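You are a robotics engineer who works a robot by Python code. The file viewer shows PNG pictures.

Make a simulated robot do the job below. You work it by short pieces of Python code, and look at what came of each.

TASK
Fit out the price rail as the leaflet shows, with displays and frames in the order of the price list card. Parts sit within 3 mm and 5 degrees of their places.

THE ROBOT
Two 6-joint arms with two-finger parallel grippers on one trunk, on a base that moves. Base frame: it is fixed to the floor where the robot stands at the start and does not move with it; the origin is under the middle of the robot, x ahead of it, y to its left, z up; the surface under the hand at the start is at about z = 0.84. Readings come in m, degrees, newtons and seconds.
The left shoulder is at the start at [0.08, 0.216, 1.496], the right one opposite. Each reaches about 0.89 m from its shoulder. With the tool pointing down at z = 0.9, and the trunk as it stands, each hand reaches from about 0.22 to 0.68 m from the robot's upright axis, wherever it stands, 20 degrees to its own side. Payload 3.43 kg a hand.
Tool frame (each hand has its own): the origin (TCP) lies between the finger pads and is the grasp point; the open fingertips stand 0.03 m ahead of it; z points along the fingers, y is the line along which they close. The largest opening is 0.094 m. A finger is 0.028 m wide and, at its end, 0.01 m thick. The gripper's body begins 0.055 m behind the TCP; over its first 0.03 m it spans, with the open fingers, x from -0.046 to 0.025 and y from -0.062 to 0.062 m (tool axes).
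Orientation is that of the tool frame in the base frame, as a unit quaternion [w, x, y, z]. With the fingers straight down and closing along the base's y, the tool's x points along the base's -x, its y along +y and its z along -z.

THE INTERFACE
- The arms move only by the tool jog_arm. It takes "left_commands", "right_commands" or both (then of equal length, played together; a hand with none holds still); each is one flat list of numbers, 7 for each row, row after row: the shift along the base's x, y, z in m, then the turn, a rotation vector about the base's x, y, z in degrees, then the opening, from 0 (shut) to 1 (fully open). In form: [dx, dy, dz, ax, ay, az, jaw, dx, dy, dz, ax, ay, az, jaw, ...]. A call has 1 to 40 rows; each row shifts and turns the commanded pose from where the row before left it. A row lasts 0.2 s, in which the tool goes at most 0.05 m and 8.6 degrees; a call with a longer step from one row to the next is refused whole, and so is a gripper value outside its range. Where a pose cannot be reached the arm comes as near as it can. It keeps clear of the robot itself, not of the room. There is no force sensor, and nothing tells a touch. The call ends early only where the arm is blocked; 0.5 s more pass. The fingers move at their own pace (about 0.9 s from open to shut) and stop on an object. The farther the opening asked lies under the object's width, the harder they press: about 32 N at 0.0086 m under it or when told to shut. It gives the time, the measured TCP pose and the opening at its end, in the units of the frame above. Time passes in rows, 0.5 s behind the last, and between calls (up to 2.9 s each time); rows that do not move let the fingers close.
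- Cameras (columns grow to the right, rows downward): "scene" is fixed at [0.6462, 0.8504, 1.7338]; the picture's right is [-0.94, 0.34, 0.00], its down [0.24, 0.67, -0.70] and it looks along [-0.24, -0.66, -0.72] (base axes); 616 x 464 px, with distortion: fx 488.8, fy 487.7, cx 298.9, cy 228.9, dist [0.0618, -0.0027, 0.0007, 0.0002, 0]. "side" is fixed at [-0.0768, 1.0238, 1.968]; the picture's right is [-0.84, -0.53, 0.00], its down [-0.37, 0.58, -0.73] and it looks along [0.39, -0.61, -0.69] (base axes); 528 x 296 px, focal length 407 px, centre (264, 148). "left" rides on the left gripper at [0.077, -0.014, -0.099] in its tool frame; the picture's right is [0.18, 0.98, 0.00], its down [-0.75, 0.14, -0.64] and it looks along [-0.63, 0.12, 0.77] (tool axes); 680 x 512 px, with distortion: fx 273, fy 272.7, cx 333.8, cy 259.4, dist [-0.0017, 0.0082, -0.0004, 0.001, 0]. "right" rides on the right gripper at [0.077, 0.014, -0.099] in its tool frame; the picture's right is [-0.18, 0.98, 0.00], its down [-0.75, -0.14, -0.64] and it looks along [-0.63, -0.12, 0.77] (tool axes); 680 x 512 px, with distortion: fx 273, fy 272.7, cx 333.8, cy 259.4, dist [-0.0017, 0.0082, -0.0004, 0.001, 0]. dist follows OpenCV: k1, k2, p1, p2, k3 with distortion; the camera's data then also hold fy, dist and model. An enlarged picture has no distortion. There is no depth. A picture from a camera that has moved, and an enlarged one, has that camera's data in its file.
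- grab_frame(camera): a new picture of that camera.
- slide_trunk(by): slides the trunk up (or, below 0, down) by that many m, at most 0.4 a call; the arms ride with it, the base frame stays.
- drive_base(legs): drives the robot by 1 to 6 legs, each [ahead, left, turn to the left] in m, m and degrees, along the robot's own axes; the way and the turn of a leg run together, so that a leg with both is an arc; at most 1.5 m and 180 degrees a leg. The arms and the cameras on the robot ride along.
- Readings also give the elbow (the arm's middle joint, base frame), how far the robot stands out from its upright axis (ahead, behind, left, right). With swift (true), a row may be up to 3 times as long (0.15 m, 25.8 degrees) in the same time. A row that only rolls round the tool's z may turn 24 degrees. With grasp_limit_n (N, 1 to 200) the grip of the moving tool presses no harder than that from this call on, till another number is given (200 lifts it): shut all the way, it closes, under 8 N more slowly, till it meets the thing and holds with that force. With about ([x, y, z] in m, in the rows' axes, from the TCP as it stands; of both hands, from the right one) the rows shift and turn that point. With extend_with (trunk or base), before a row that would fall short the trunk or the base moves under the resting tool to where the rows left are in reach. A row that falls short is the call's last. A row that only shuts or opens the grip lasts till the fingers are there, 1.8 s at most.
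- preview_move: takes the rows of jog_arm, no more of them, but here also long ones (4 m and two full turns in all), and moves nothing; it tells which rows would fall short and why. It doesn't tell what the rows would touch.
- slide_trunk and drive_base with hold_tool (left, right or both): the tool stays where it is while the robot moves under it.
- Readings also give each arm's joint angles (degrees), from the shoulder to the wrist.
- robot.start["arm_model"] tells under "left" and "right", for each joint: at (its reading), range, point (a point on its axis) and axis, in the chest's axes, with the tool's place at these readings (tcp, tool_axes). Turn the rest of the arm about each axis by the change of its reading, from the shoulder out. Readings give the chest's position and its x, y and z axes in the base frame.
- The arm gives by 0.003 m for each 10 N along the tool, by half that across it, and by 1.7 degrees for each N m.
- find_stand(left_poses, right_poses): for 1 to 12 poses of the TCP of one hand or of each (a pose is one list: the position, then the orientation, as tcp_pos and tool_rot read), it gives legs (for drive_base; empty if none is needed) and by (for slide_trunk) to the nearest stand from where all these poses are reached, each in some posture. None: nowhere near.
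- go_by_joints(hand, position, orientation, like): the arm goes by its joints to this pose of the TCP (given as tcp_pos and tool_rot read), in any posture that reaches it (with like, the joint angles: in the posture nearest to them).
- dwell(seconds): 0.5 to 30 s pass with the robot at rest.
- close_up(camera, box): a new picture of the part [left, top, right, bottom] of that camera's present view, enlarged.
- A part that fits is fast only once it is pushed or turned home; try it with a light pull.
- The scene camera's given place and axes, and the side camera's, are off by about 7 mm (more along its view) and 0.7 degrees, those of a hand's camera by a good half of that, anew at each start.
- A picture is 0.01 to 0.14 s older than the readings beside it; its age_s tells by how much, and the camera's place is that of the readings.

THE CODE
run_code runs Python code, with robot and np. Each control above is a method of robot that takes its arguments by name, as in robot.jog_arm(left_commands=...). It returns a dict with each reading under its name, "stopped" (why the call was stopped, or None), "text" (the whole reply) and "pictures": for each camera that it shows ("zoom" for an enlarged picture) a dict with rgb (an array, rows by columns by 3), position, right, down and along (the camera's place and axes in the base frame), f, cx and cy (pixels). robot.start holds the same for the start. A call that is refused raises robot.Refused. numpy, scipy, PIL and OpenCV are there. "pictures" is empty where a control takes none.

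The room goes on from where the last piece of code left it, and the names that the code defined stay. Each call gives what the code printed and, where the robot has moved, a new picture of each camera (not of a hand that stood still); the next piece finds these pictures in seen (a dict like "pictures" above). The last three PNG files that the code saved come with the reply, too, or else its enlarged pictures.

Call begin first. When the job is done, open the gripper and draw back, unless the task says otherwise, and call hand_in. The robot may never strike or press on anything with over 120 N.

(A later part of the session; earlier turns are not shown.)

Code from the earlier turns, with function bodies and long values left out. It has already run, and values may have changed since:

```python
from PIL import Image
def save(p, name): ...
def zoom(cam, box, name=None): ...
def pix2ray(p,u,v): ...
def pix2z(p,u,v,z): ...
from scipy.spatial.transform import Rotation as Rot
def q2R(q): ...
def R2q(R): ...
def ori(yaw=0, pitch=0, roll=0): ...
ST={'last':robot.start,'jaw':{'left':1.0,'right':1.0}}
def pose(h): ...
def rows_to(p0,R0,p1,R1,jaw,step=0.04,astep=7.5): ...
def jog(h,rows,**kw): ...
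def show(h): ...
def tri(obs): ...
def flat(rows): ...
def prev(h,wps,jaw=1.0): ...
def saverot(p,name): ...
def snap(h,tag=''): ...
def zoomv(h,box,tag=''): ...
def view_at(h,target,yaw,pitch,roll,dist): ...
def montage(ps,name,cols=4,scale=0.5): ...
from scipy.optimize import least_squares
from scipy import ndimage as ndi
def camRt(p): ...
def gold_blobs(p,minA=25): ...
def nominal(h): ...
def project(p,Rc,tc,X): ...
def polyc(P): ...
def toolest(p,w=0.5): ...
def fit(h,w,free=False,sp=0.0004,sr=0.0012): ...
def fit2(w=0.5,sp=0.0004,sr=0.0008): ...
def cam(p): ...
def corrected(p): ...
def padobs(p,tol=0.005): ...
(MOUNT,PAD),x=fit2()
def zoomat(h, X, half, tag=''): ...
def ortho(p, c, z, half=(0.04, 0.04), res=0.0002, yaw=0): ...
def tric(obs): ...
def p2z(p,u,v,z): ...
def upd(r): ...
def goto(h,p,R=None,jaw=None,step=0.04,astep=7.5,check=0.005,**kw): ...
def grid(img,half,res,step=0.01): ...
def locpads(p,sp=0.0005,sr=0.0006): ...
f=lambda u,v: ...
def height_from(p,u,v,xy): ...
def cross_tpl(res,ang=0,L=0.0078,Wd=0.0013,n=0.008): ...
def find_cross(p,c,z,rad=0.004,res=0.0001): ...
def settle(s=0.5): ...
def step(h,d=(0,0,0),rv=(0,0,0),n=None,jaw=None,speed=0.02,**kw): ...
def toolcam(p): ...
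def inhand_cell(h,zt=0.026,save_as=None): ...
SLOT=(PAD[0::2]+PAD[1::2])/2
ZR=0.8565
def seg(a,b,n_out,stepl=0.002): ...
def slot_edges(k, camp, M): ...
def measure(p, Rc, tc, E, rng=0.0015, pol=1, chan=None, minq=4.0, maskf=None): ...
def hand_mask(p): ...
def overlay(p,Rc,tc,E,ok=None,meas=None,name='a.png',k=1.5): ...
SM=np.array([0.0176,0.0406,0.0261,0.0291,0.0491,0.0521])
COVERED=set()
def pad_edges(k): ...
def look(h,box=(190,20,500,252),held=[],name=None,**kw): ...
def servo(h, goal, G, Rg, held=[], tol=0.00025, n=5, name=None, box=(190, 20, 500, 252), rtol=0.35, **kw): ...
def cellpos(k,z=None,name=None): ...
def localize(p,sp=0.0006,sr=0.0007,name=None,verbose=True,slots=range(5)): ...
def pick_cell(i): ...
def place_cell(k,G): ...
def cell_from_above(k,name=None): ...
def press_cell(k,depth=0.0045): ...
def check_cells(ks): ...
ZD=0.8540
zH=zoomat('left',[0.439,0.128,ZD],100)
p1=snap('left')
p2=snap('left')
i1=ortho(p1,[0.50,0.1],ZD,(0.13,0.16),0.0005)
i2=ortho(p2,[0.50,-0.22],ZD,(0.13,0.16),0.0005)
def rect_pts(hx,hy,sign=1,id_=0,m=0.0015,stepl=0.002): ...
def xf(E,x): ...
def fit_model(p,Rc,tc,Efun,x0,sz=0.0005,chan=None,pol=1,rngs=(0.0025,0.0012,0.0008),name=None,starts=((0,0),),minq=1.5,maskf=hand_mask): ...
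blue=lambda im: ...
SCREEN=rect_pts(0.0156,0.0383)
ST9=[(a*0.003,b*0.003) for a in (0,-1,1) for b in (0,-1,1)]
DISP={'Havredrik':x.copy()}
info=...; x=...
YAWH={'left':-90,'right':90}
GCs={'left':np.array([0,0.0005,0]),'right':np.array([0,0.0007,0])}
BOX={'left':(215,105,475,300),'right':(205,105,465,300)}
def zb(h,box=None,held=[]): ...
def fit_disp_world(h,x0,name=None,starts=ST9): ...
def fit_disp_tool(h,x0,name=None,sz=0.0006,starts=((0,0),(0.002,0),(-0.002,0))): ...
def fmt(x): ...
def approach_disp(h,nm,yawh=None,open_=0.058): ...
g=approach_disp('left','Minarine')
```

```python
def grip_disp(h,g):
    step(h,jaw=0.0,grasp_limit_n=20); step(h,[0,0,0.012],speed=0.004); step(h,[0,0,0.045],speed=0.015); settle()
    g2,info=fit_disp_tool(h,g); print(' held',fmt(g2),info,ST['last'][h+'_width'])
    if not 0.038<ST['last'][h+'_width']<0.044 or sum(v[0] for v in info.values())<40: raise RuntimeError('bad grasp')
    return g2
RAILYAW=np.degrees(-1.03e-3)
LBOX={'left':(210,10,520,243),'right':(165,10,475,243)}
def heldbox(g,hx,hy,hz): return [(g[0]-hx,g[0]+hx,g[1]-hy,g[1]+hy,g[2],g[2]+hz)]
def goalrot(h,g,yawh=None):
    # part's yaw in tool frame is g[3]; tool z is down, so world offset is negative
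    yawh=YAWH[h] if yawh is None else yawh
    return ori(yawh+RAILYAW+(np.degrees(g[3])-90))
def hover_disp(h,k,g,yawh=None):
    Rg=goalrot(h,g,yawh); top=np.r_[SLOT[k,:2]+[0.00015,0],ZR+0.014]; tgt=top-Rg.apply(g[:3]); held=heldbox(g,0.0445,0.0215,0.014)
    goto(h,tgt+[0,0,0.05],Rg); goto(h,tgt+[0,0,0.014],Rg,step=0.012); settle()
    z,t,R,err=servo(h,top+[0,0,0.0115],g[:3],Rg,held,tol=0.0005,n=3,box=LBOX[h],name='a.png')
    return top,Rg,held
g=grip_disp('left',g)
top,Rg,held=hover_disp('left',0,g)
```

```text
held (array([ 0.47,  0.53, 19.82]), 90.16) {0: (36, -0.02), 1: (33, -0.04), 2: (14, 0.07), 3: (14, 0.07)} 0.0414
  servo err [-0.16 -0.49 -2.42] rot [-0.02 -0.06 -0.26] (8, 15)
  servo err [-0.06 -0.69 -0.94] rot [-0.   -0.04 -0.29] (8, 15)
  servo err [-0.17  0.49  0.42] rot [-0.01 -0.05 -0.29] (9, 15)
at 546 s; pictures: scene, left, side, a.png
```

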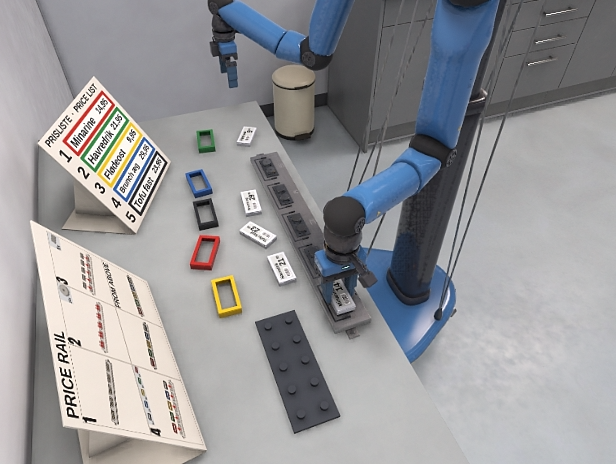

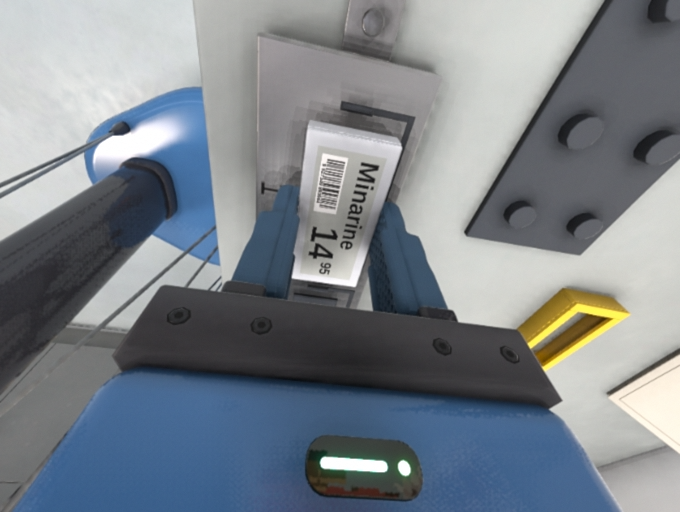

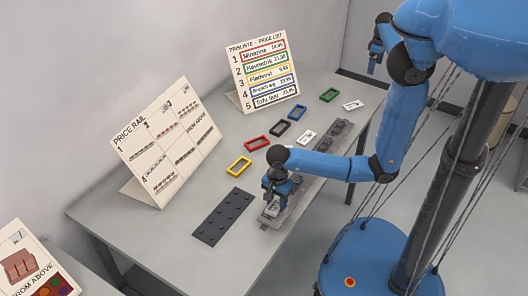

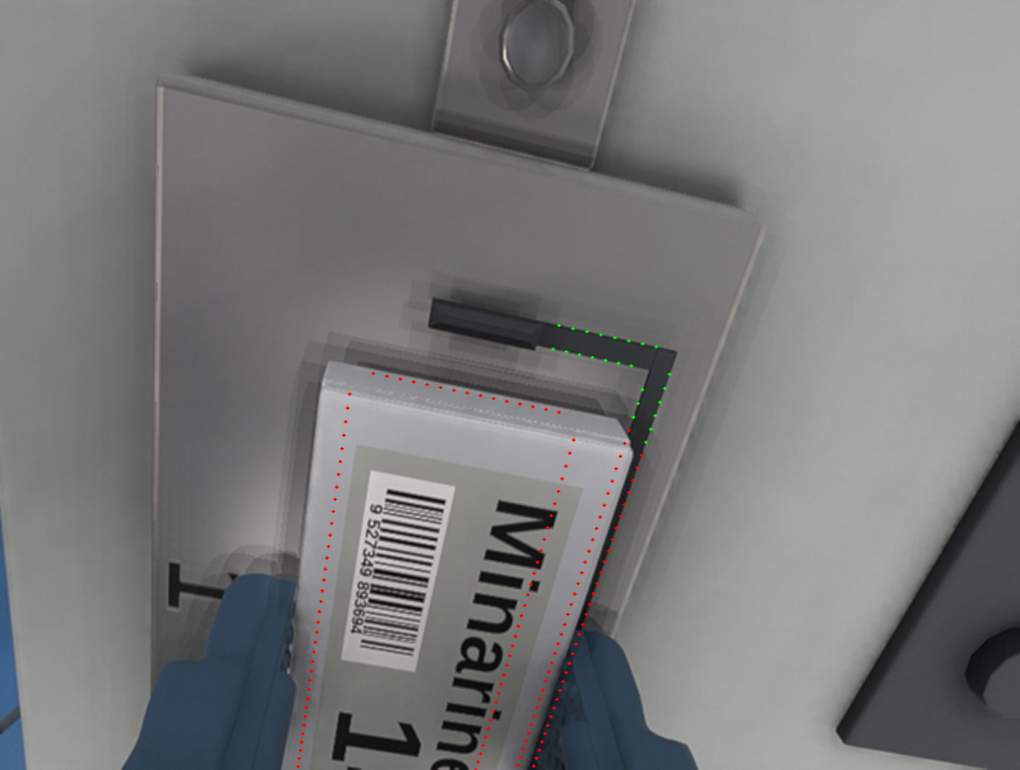

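```python
def where(h,g,top,held,name=None):
    z,t,R=look(h,box=LBOX[h],held=held,verbose=False,name=name); return ((t+R.apply(g[:3])-top)*1000).round(2),z['nloc']
h='left'
z,t,R,err=servo(h,top+[0,0,0.0045],g[:3],Rg,held,tol=0.00025,n=6,box=LBOX[h],rtol=0.25)
for dz in (0.002,0.002,0.001):
    step(h,[0,0,-dz],speed=0.001); settle(); g2,info=fit_disp_tool(h,g,'b.png'); print(where(h,g,top,held,'a.png'),fmt(g2))
```

```text
servo err [-0.17  0.49 -6.58] rot [-0.01 -0.05 -0.29] (9, 15)
  servo err [-0.19  0.45 -0.76] rot [-0.01 -0.18  0.27] (22, 15)
  servo err [ 0.71 -0.01 -0.81] rot [-0.01 -0.21  0.27] (22, 15)
  servo err [-0.54  0.3   1.56] rot [-0.19  0.19 -0.2 ] (22, 15)
  servo err [ 0.37 -0.03 -0.54] rot [-0.17  0.17 -0.2 ] (22, 15)
  servo err [ 0.2  -0.03 -0.24] rot [-0.17  0.17 -0.2 ] (22, 15)
(array([0.31, 0.39, 2.31]), (21, 15)) (array([ 0.53,  0.52, 19.74]), 90.14)
(array([ 2.45, -0.26,  0.93]), (16, 15)) (array([ 0.49,  0.52, 19.82]), 90.15)
(array([ 2.44, -0.26,  0.93]), (17, 15)) (array([ 0.49,  0.52, 19.82]), 90.15)
at 554 s; pictures: scene, left, side, b.png, a.png
```

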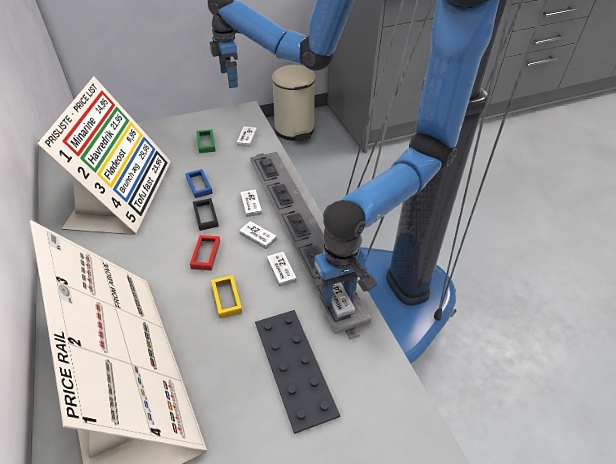

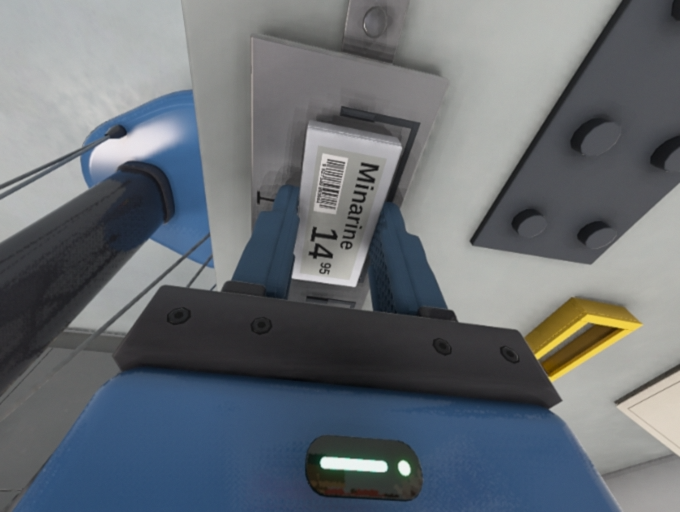

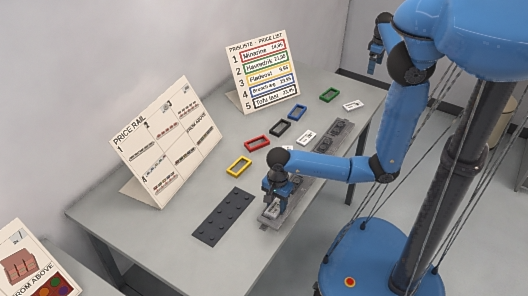

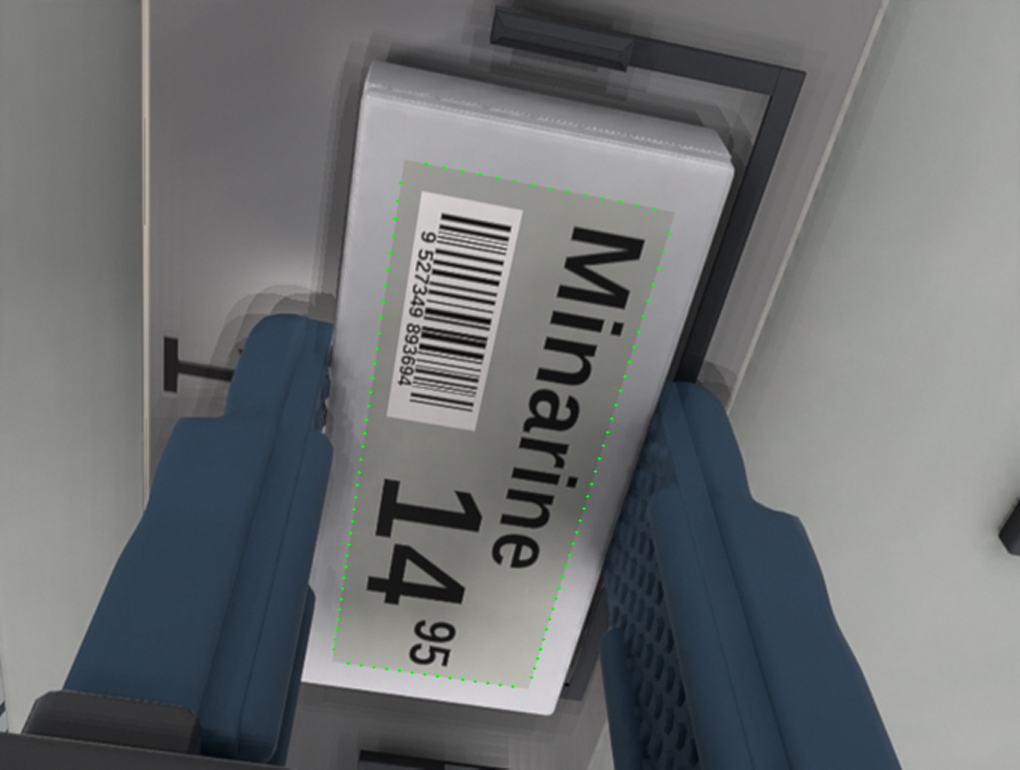

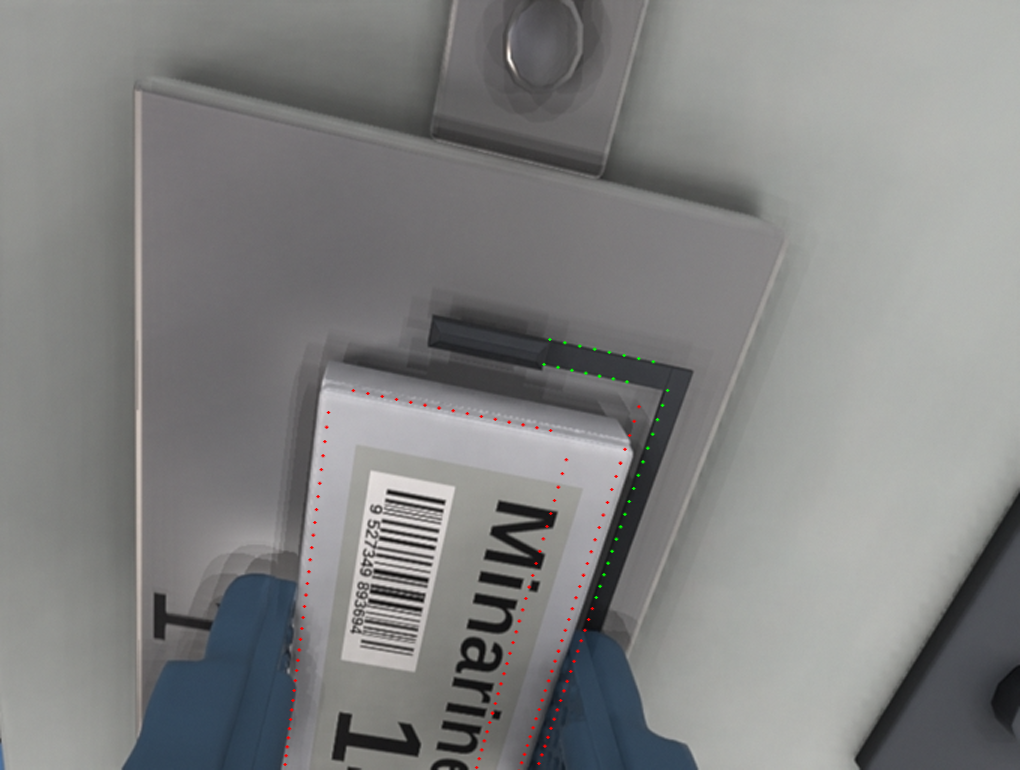

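```python
import inspect
def measure(p,Rc,tc,E,rng=0.0015,pol=1,chan=None,minq=4.0,maskf=None):
    im=np.asarray(p['rgb']).astype(np.float32); g=im.mean(2) if chan is None else chan(im)
    X=E[:,:3]; N=E[:,3:6]; T=np.cross(N,[0,0,1.0])
    front=Rc.inv().apply(X-tc)[:,2]>0.03
    uv=project(p,Rc,tc,X); tn=project(p,Rc,tc,X+T*0.0005)-uv; nn=project(p,Rc,tc,X+N*0.0005)-uv
    tl=np.linalg.norm(tn,axis=1,keepdims=True); tn=tn/tl; n2=np.c_[-tn[:,1],tn[:,0]]; sg=np.sum(n2*nn,1); n2*=np.sign(sg)[:,None]; sc=np.abs(sg)/0.0005
    S=np.linspace(-1,1,41); Hh,Ww=g.shape
    L=np.maximum(rng*sc,2.5)
    prof=0; ok=front.copy()
    for a in (-1.2,-0.6,0,0.6,1.2):
        P=uv[:,None,:]+n2[:,None,:]*(S[None,:,None]*L[:,None,None])+(tn*tl*a)[:,None,:]
        ok&=(P[...,0].min(1)>1)&(P[...,0].max(1)<Ww-2)&(P[...,1].min(1)>1)&(P[...,1].max(1)<Hh-2)
        prof=prof+ndi.map_coordinates(g,[P[...,1],P[...,0]],order=1,mode='nearest')/5
        if a==0 and maskf is not None:
            mk=maskf(p); ok&=~(ndi.map_coordinates(mk.astype(np.uint8),[P[...,1],P[...,0]],order=0,mode='nearest').max(1)>0)
    dx=L/20; gr=np.array([ndi.gaussian_filter1d(prof[i],max(0.6,0.8/dx[i]),order=1,mode='nearest')/dx[i] if ok[i] else np.zeros(41) for i in range(len(prof))])
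    gr=gr*pol if pol else np.abs(gr)
    j=np.clip(gr.argmax(1),1,39); I=np.arange(len(j)); a,b,c=gr[I,j-1],gr[I,j],gr[I,j+1]
    off=np.clip(0.5*(a-c)/np.minimum(a-2*b+c,-1e-6),-1,1); s=(j+off-20)*dx
    ok&=(b>minq)&(j>2)&(j<38); ST['str']=b
    return ok,uv+n2*s[:,None],n2,sc
_slot_edges0=slot_edges
def slot_edges(k,camp,M):
    E=_slot_edges0(k,camp,M); c=SLOT[k]; out=[E]
    for s in (1,-1):  # the ribs' free ends
        e=seg([c[0]-0.0079,c[1]+s*0.0494,0],[c[0]-0.0079,c[1]+s*0.0518,0],[-1,0,0],0.0006)
        e[:,2]=ZR if camp[0]<c[0]-0.0079 else ZR+0.003
        out.append(np.c_[e,np.full(len(e),7)])
    return np.vstack(out)
BIAS=np.array([-0.0009,0,0])
def localize(p,sp=0.0006,sr=0.0007,name=None,verbose=True,slots=range(5)):
    t0,R0=toolest(p); t0=t0+BIAS; Rm,tm=MOUNT[p['h']]
    def cc(e):
        R=Rot.from_rotvec(e[3:])*R0; return R*Rm,t0+e[:3]+R.apply(tm)
    def run(e):
        for it,rng in enumerate((0.0016,0.001,0.0008)):
            Rc,tc=cc(e); Es=[]
            for k in slots:
                if np.linalg.norm(SLOT[k,:2]-t0[:2])>0.2: continue
                E=slot_edges(k,tc,SM)
                if k in COVERED: E=E[E[:,6]>=3]
                if k in FRAMED: E=E[(E[:,6]==4)|(E[:,6]==6)|(E[:,6]==7)]
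                Es.append(E)
            E=np.vstack(Es); ok,m,n2,sc=measure(p,Rc,tc,E,rng=rng,minq=1.5,maskf=hand_mask); b=ST['str']; wt=np.clip(b/8,0.1,1)
            def res(e):
                Rc,tc=cc(e); d=np.sum((m[ok]-project(p,Rc,tc,E[ok,:3]))*n2[ok],1)/sc[ok]/0.00012
                d=np.sign(d)*np.sqrt(np.log1p(d*d*(0.1 if it==0 else 1))/(0.1 if it==0 else 1))*0.35*wt[ok]
                return np.r_[d,e[:3]/sp,e[3:]/sr]
            s=least_squares(res,e,x_scale=0.001); e=s.x
        Rc,tc=cc(e); d=np.sum((m-project(p,Rc,tc,E[:,:3]))*n2,1)/sc*1000; good=ok&(abs(d)<0.2)
        return wt[good].sum()-np.sum((e[:3]/sp)**2),e,E,ok,good,s,d
    out=[run(np.r_[a,b,0,0,0,0]*0.001) for a,b in ((0,0),(1,1),(-1,-1),(1,-1),(-1,1))]
    _,e,E,ok,good,s,d=max(out,key=lambda o:o[0])
    p['fix']=cc(e); Rc,tc=p['fix']
    sd=np.sqrt(np.diag(np.linalg.inv(s.jac.T@s.jac)))
    nx=int((good&(abs(E[:,3])>0.5)).sum()); ny=int((good&(abs(E[:,4])>0.5)).sum())
    if verbose: print('  loc e',(e*1000).round(2),'n',ok.sum(),'good x,y',nx,ny,'sd',(sd[:3]*1000).round(2),{int(i):round(float(np.median(d[ok&(E[:,6]==i)])),2) for i in np.unique(E[ok,6])})
    p['nloc']=(nx,ny)
    if name: overlay(p,Rc,tc,E,good,name=name)
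    return t0+e[:3],Rot.from_rotvec(e[3:])*R0
FRAMED=set()
z,t,R=look(h,box=LBOX[h],held=held,name='a.png'); print((t+R.apply(g[:3])-top)*1000)
```

```text
loc e [-0.8   0.7  -0.4   0.01  0.05  0.06] n 40 good x,y 25 15 sd [0.14 0.13 0.44] {3: -0.0, 4: 0.01, 5: 0.08, 6: 0.02, 7: -0.0}
[-0.02554635 -0.34499623  0.46077866]
at 554 s; pictures: a.png
```

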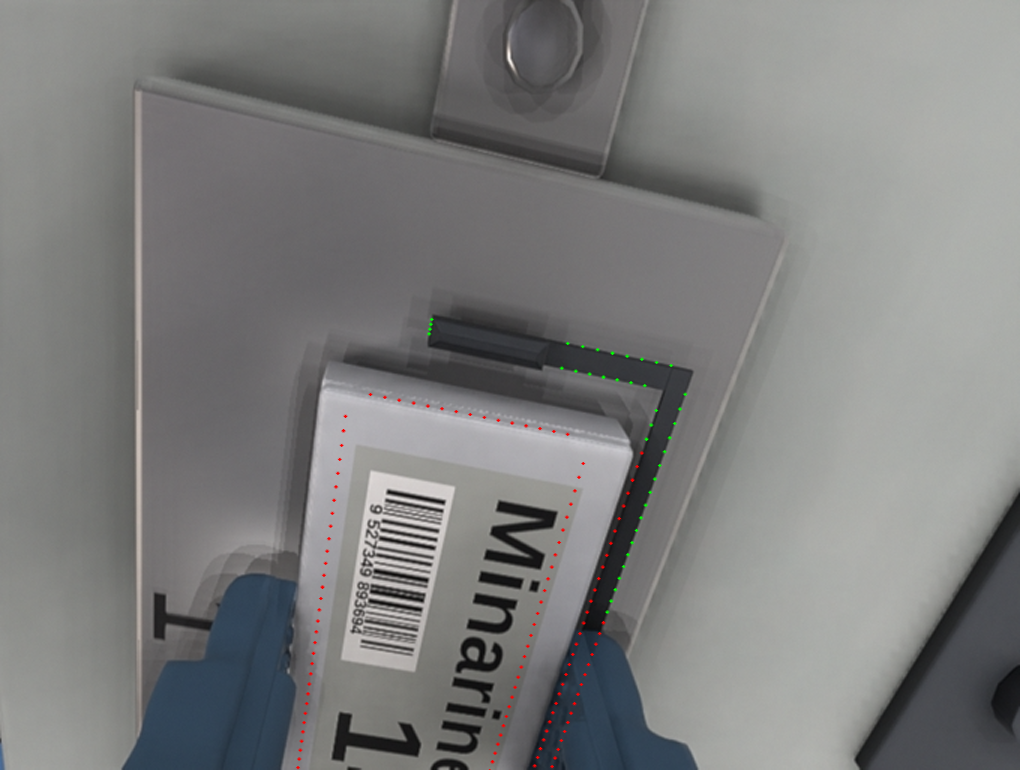

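```python
for dz in (0.0015,0.0015,0.0015,0.0015):
    step(h,[0,0,-dz],speed=0.001); settle(); g2,info=fit_disp_tool(h,g); print(where(h,g2,top,held),fmt(g2))
```

```text
(array([-0.04, -0.33,  0.48]), (25, 15)) (array([ 0.49,  0.52, 19.82]), 90.15)
(array([-0.04, -0.33,  0.48]), (25, 15)) (array([ 0.48,  0.52, 19.82]), 90.14)
(array([-0.03, -0.34,  0.46]), (25, 15)) (array([ 0.48,  0.52, 19.82]), 90.14)
(array([-0.03, -0.35,  0.45]), (25, 15)) (array([ 0.48,  0.51, 19.83]), 90.15)
at 558 s; pictures: scene, side, 1199_zoom.png, 1202_zoom.png, 1203_zoom.png
```

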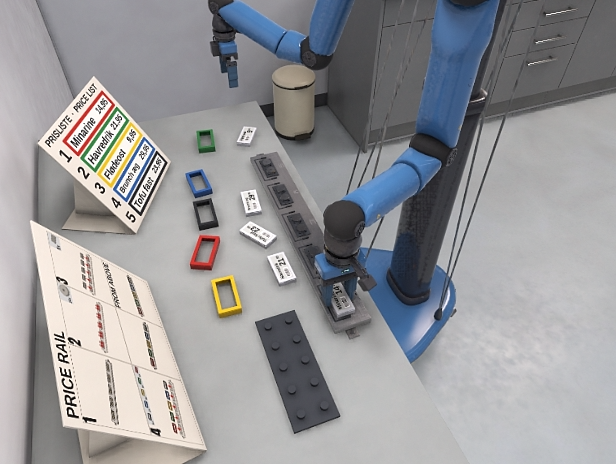

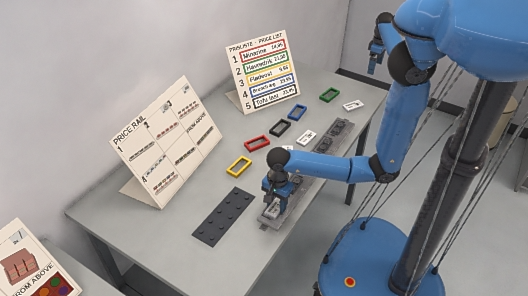

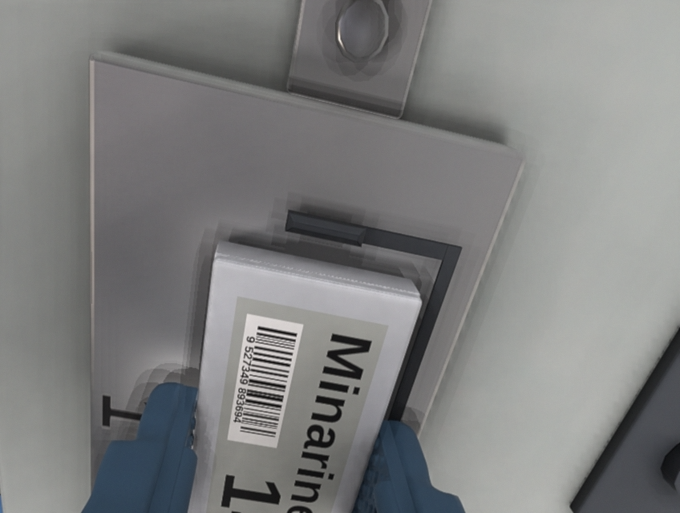

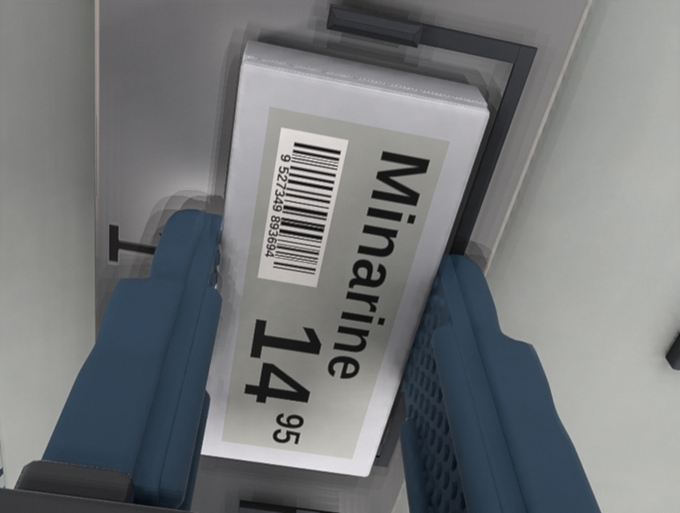

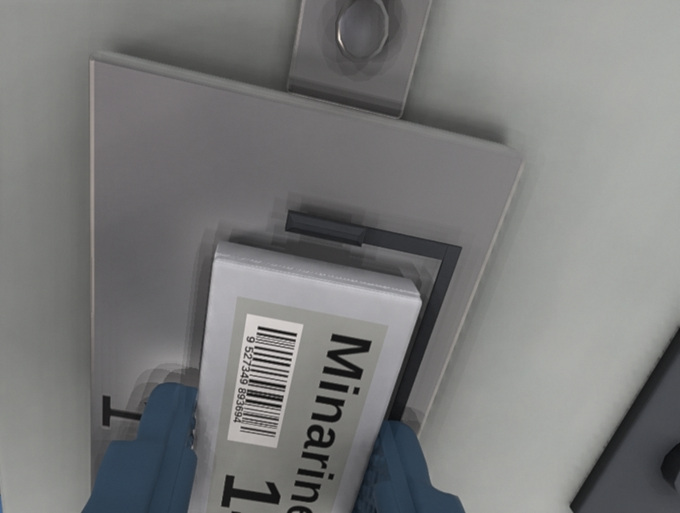

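```python
up=0
for dz in (0.006,0.001,0.0007,0.0007,0.0007):
    step(h,[0,0,dz],speed=0.002); settle(); up+=dz; g2,info=fit_disp_tool(h,g); w=where(h,g2,top,held,'a.png'); print(round(up*1000,1),w,fmt(g2),ST['last']['left_tcp_pos'])
    if w[0][2]>1.2: break
```

```text
6.0 (array([-0.03, -0.34,  0.46]), (25, 15)) (array([ 0.48,  0.52, 19.83]), 90.15) [0.3546, 0.263, 0.8911]
7.0 (array([-0.02, -0.33,  0.49]), (25, 15)) (array([ 0.48,  0.53, 19.83]), 90.15) [0.3546, 0.263, 0.8911]
7.7 (array([-0.02, -0.34,  0.49]), (25, 15)) (array([ 0.48,  0.53, 19.84]), 90.15) [0.3546, 0.263, 0.8911]
8.4 (array([-0.02, -0.34,  0.49]), (25, 15)) (array([ 0.47,  0.53, 19.84]), 90.15) [0.3546, 0.263, 0.8911]
9.1 (array([-0.02, -0.34,  0.48]), (25, 15)) (array([ 0.47,  0.53, 19.85]), 90.15) [0.3546, 0.263, 0.8911]
at 563 s; pictures: scene, side, a.png
```

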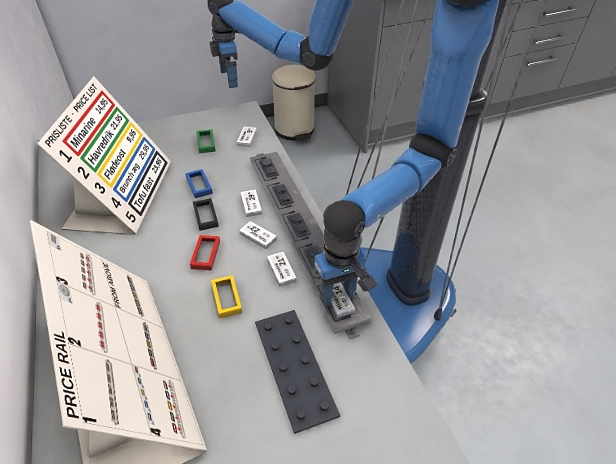

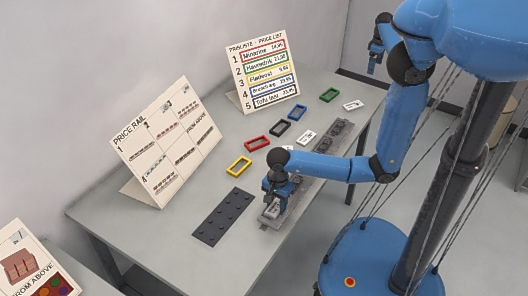

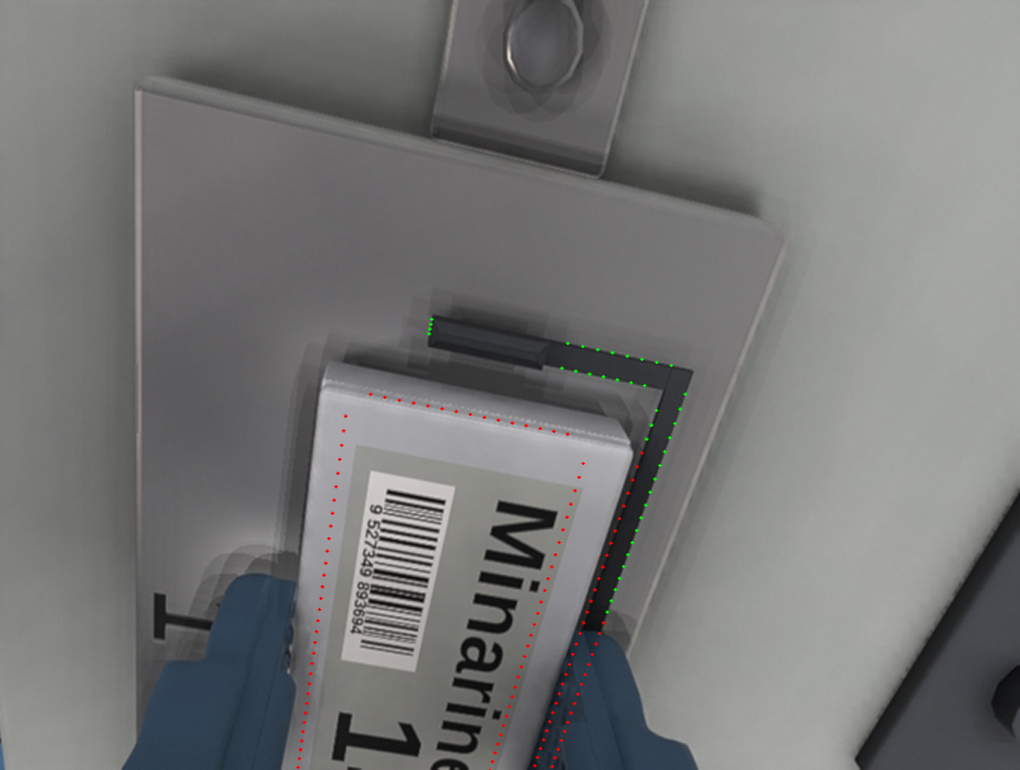

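```python
step(h,jaw=0.052/0.094); settle(); print(where(h,g,top,held))
def disp_on_rail(h,k,name=None):
    zz=zb(h,(200,60,500,285) if h=='left' else (180,60,480,285)); 
    zz['held']=[]; 
    t,R=localize(zz,verbose=False)
    x,info=fit_model(zz,*zz['fix'],SCREEN,np.r_[SLOT[k,:2],ZR+0.014,0],sz=0.0006,chan=blue,name=name)
    return ((x[:3]-np.r_[SLOT[k,:2],ZR+0.014])*1000).round(2),round(np.degrees(x[3])-RAILYAW,2),zz['nloc'],sum(v[0] for v in info.values())
COVERED.add(0)
step(h,[0,0,0.03],speed=0.008); settle(); print(disp_on_rail(h,0,'a.png'))
```

```text
(array([0.53, 0.62, 1.86]), (24, 15))
(array([ 0.2 , -0.43, -0.33]), np.float64(0.02), (99, 46), 100)
at 566 s; pictures: scene, left, side, a.png
```

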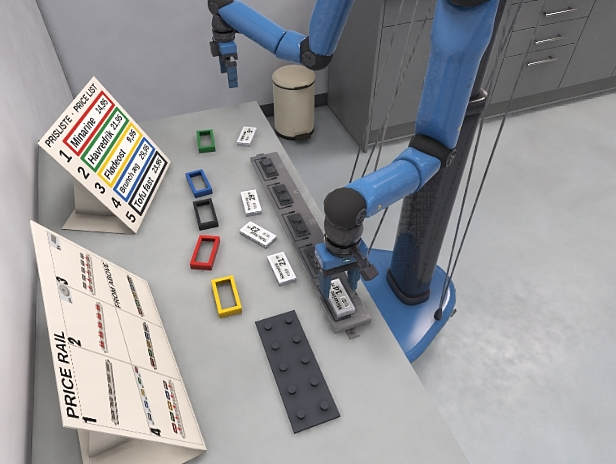

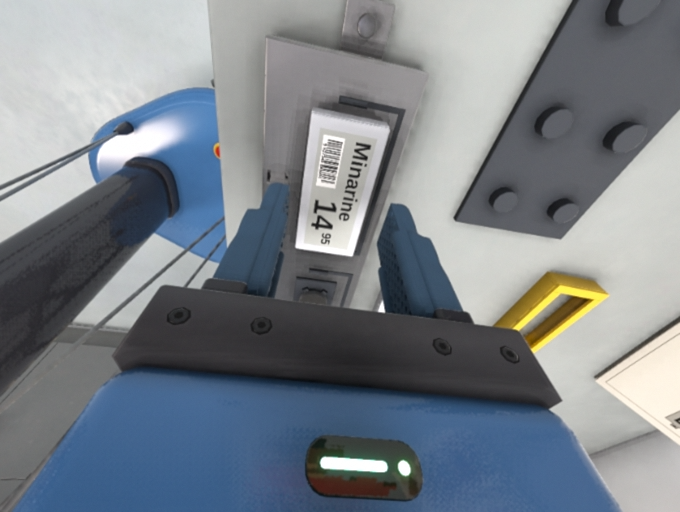

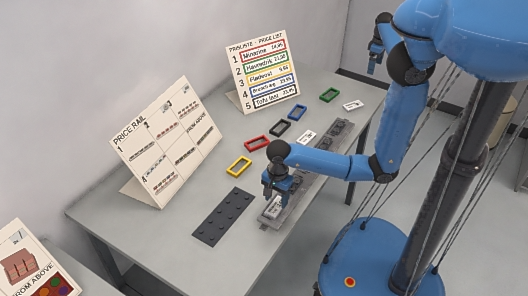

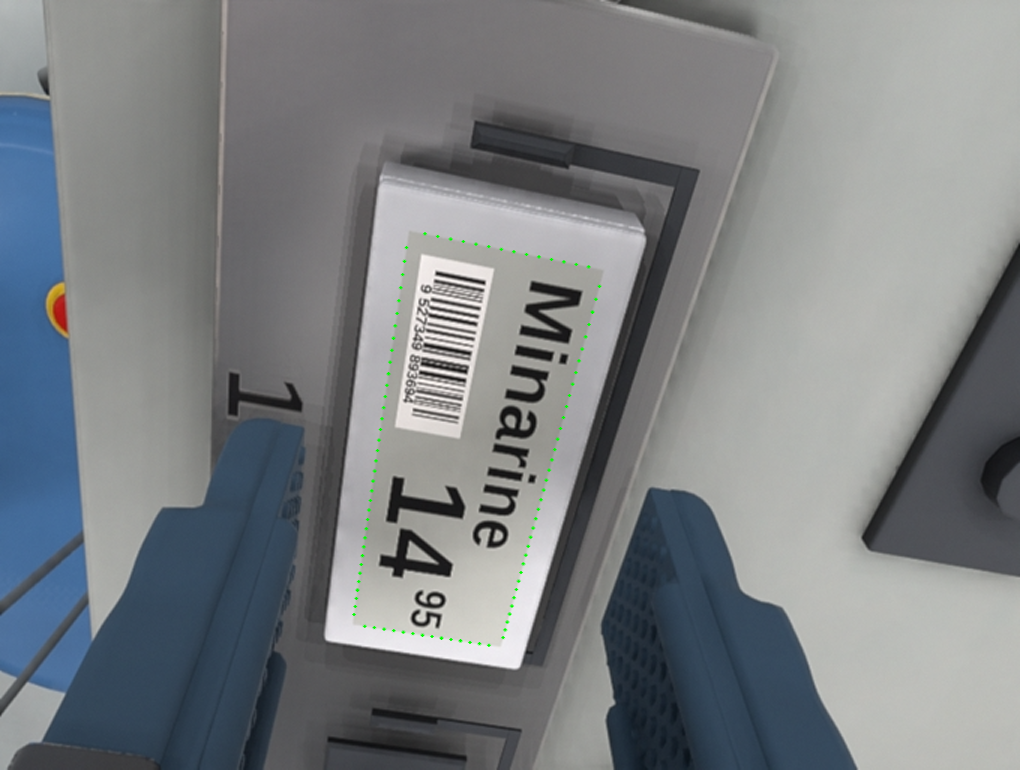

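```python
def seat_part(h,g,top,Rg,held,fitter,hover=0.0048,push=0.0055,pull=0.0016,aim=(0,0),tol=0.0003):
    z,t,R,err=servo(h,top+[aim[0],aim[1],hover],g[:3],Rg,held,tol=tol,n=6,box=LBOX[h],rtol=0.35)
    if np.abs(err[:2]).max()>0.0007: raise RuntimeError('not aligned')
    step(h,[0,0,err[2]-hover-0.0008],speed=0.001); settle()
    g2,info=fitter(h,g); w=where(h,g2,top,held,'a.png'); print(' down',w,fmt(g2))
    if w[0][2]>1.4: raise RuntimeError('not down')
    over=0.0008+max(0,w[0][2]/1000)*0
    step(h,[0,0,-push],speed=0.0012); settle(); g2,info=fitter(h,g); w1=where(h,g2,top,held); print(' pushed',w1,fmt(g2))
    step(h,[0,0,push+over+max(0,w1[0][2]/1000)+pull],speed=0.0015); settle(); g2,info=fitter(h,g); w2=where(h,g2,top,held); print(' pulled',w2,fmt(g2))
    if w2[0][2]-w1[0][2]>0.5: raise RuntimeError('not fast')
    return g2,w2
def release(h,g2,top,held,w2,opening):
    step(h,jaw=opening/0.094); settle(); w3=where(h,g2,top,held); print(' hand rose',round(w3[0][2]-w2[0][2],2))
    step(h,[0,0,0.012],speed=0.004); step(h,[0,0,0.02],speed=0.01); settle()
def do_disp(h,nm,k,aim=(0,-0.0002)):
    g=approach_disp(h,nm)
    if abs(g[1]-GCs[h][1])>0.002 or abs(g[0])>0.003: raise RuntimeError('off')
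    g=grip_disp(h,g); top,Rg,held=hover_disp(h,k,g); ST['ctx']=(g,top,Rg,held)
    g2,w2=seat_part(h,g,top,Rg,held,fit_disp_tool,aim=aim)
    release(h,g2,top,held,w2,0.052); COVERED.add(k); print(' on rail',nm,disp_on_rail(h,k,'c.png'))
do_disp('left','Havredrik',1)
```

```text
hover (array([439.14, 130.68, 854.37]), 1.08) {0: (36, 0.02), 1: (36, 0.02), 2: (14, 0.01), 3: (14, 0.0)}
 around (array([ 0.61,  0.72, 21.04]), 89.71) {0: (36, 0.01), 1: (36, 0.01), 2: (14, -0.02), 3: (14, -0.01)}
 held (array([ 0.62,  0.58, 20.47]), 89.83) {0: (36, 0.02), 1: (35, 0.02), 2: (14, 0.0), 3: (14, 0.0)} 0.0413
  servo err [-0.9  -1.6  -0.49] rot [0.09 0.36 0.11] (28, 30)
  servo err [-0.9  -0.62 -0.27] rot [-0.1  -0.25  0.09] (28, 30)
  servo err [ 0.29  0.03 -0.12] rot [-0.1  -0.23  0.05] (30, 30)
  servo err [ 0.29 -0.17 -6.82] rot [-0.1  -0.23  0.06] (30, 30)
  servo err [ 0.12 -0.08  0.11] rot [-0.07 -0.21  0.08] (42, 30)
 down (array([ 0.16, -0.61, -0.28]), (40, 30)) (array([ 0.67,  0.56, 20.36]), 89.86)
 pushed (array([ 0.08, -0.58, -0.23]), (40, 30)) (array([ 0.67,  0.56, 20.36]), 89.86)
 pulled (array([ 0.08, -0.56, -0.19]), (40, 30)) (array([ 0.66,  0.58, 20.36]), 89.87)
 hand rose 1.97
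 on rail Havredrik (array([ 0.19, -0.42, -0.29]), np.float64(-0.1), (103, 47), 100)
at 590 s; pictures: scene, left, side, b.png, a.png, c.png
```

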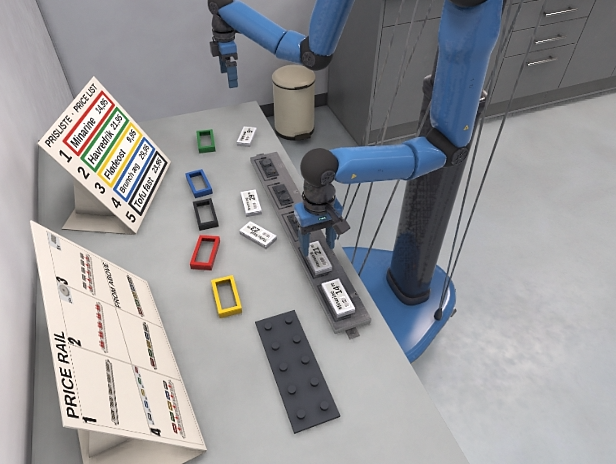

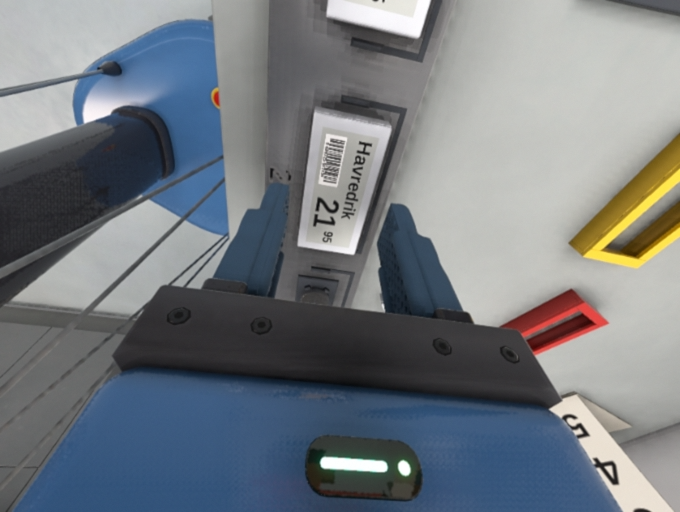

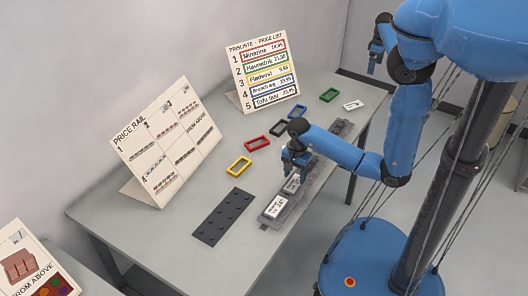

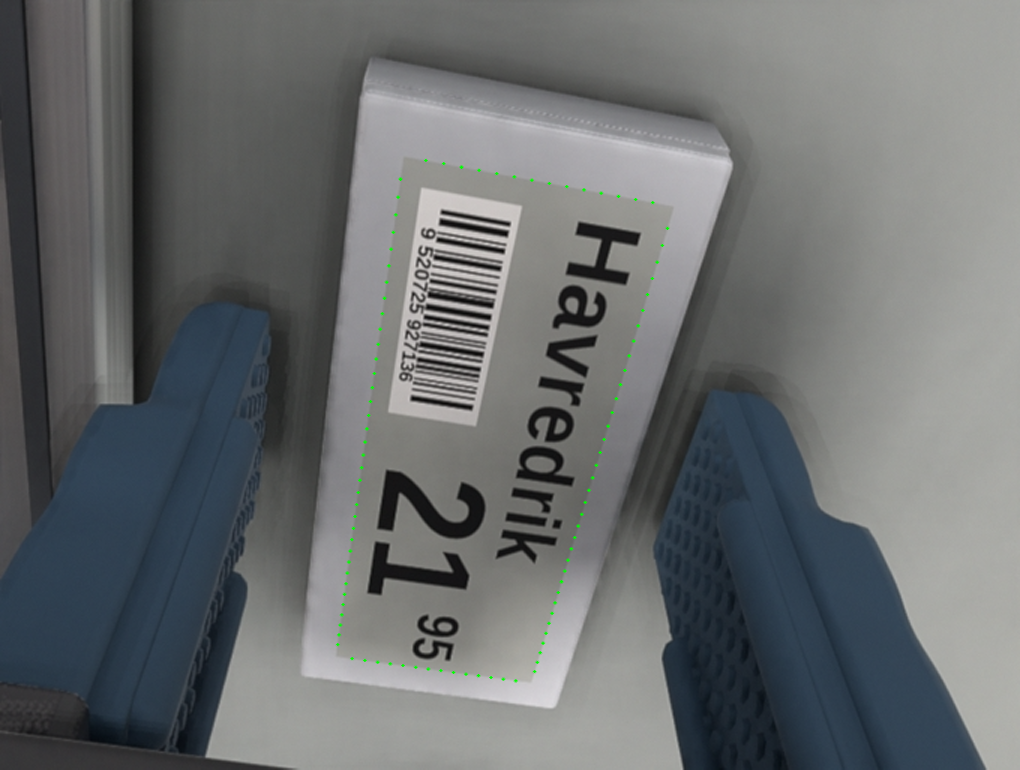

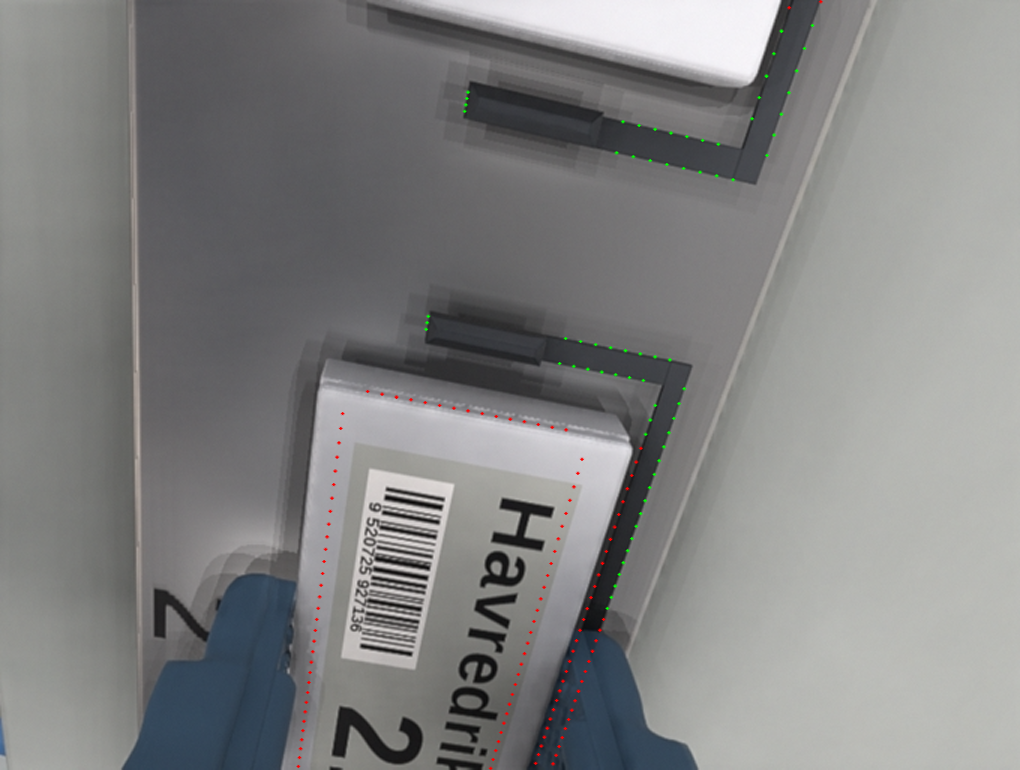

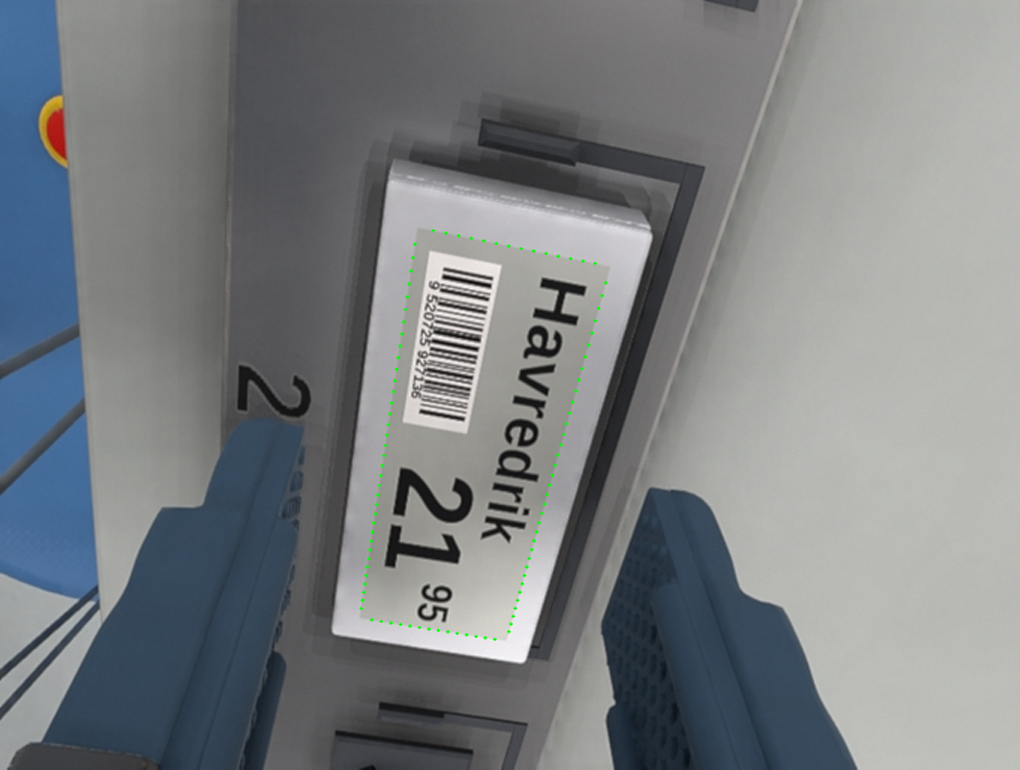

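```python
goto('left',[0.36,0.14,0.935]); goto('left',[0.458,0.005,0.935],ori(-57),jaw=0.058/0.094); settle()
z=zb('left'); Image.fromarray(grid(ortho(z,[0.458,0.005],ZD,(0.05,0.06),0.0002),(0.05,0.06),0.0002)).save('a.png')
ST25=[(a*0.003,b*0.003) for a in range(-2,3) for b in range(-2,3)]
x,info=fit_model(z,*cam(z),SCREEN,[0.459,0.004,ZD,np.radians(32.5)],sz=0.0005,chan=blue,starts=ST25,name='b.png'); print(fmt(x),info)
DISP['Tofu']=x
```

```text
(array([459.12,   4.87, 854.22]), 32.51) {0: (36, 0.02), 1: (36, 0.02), 2: (14, 0.0), 3: (14, 0.0)}
at 593 s; pictures: scene, left, side, a.png, b.png
```

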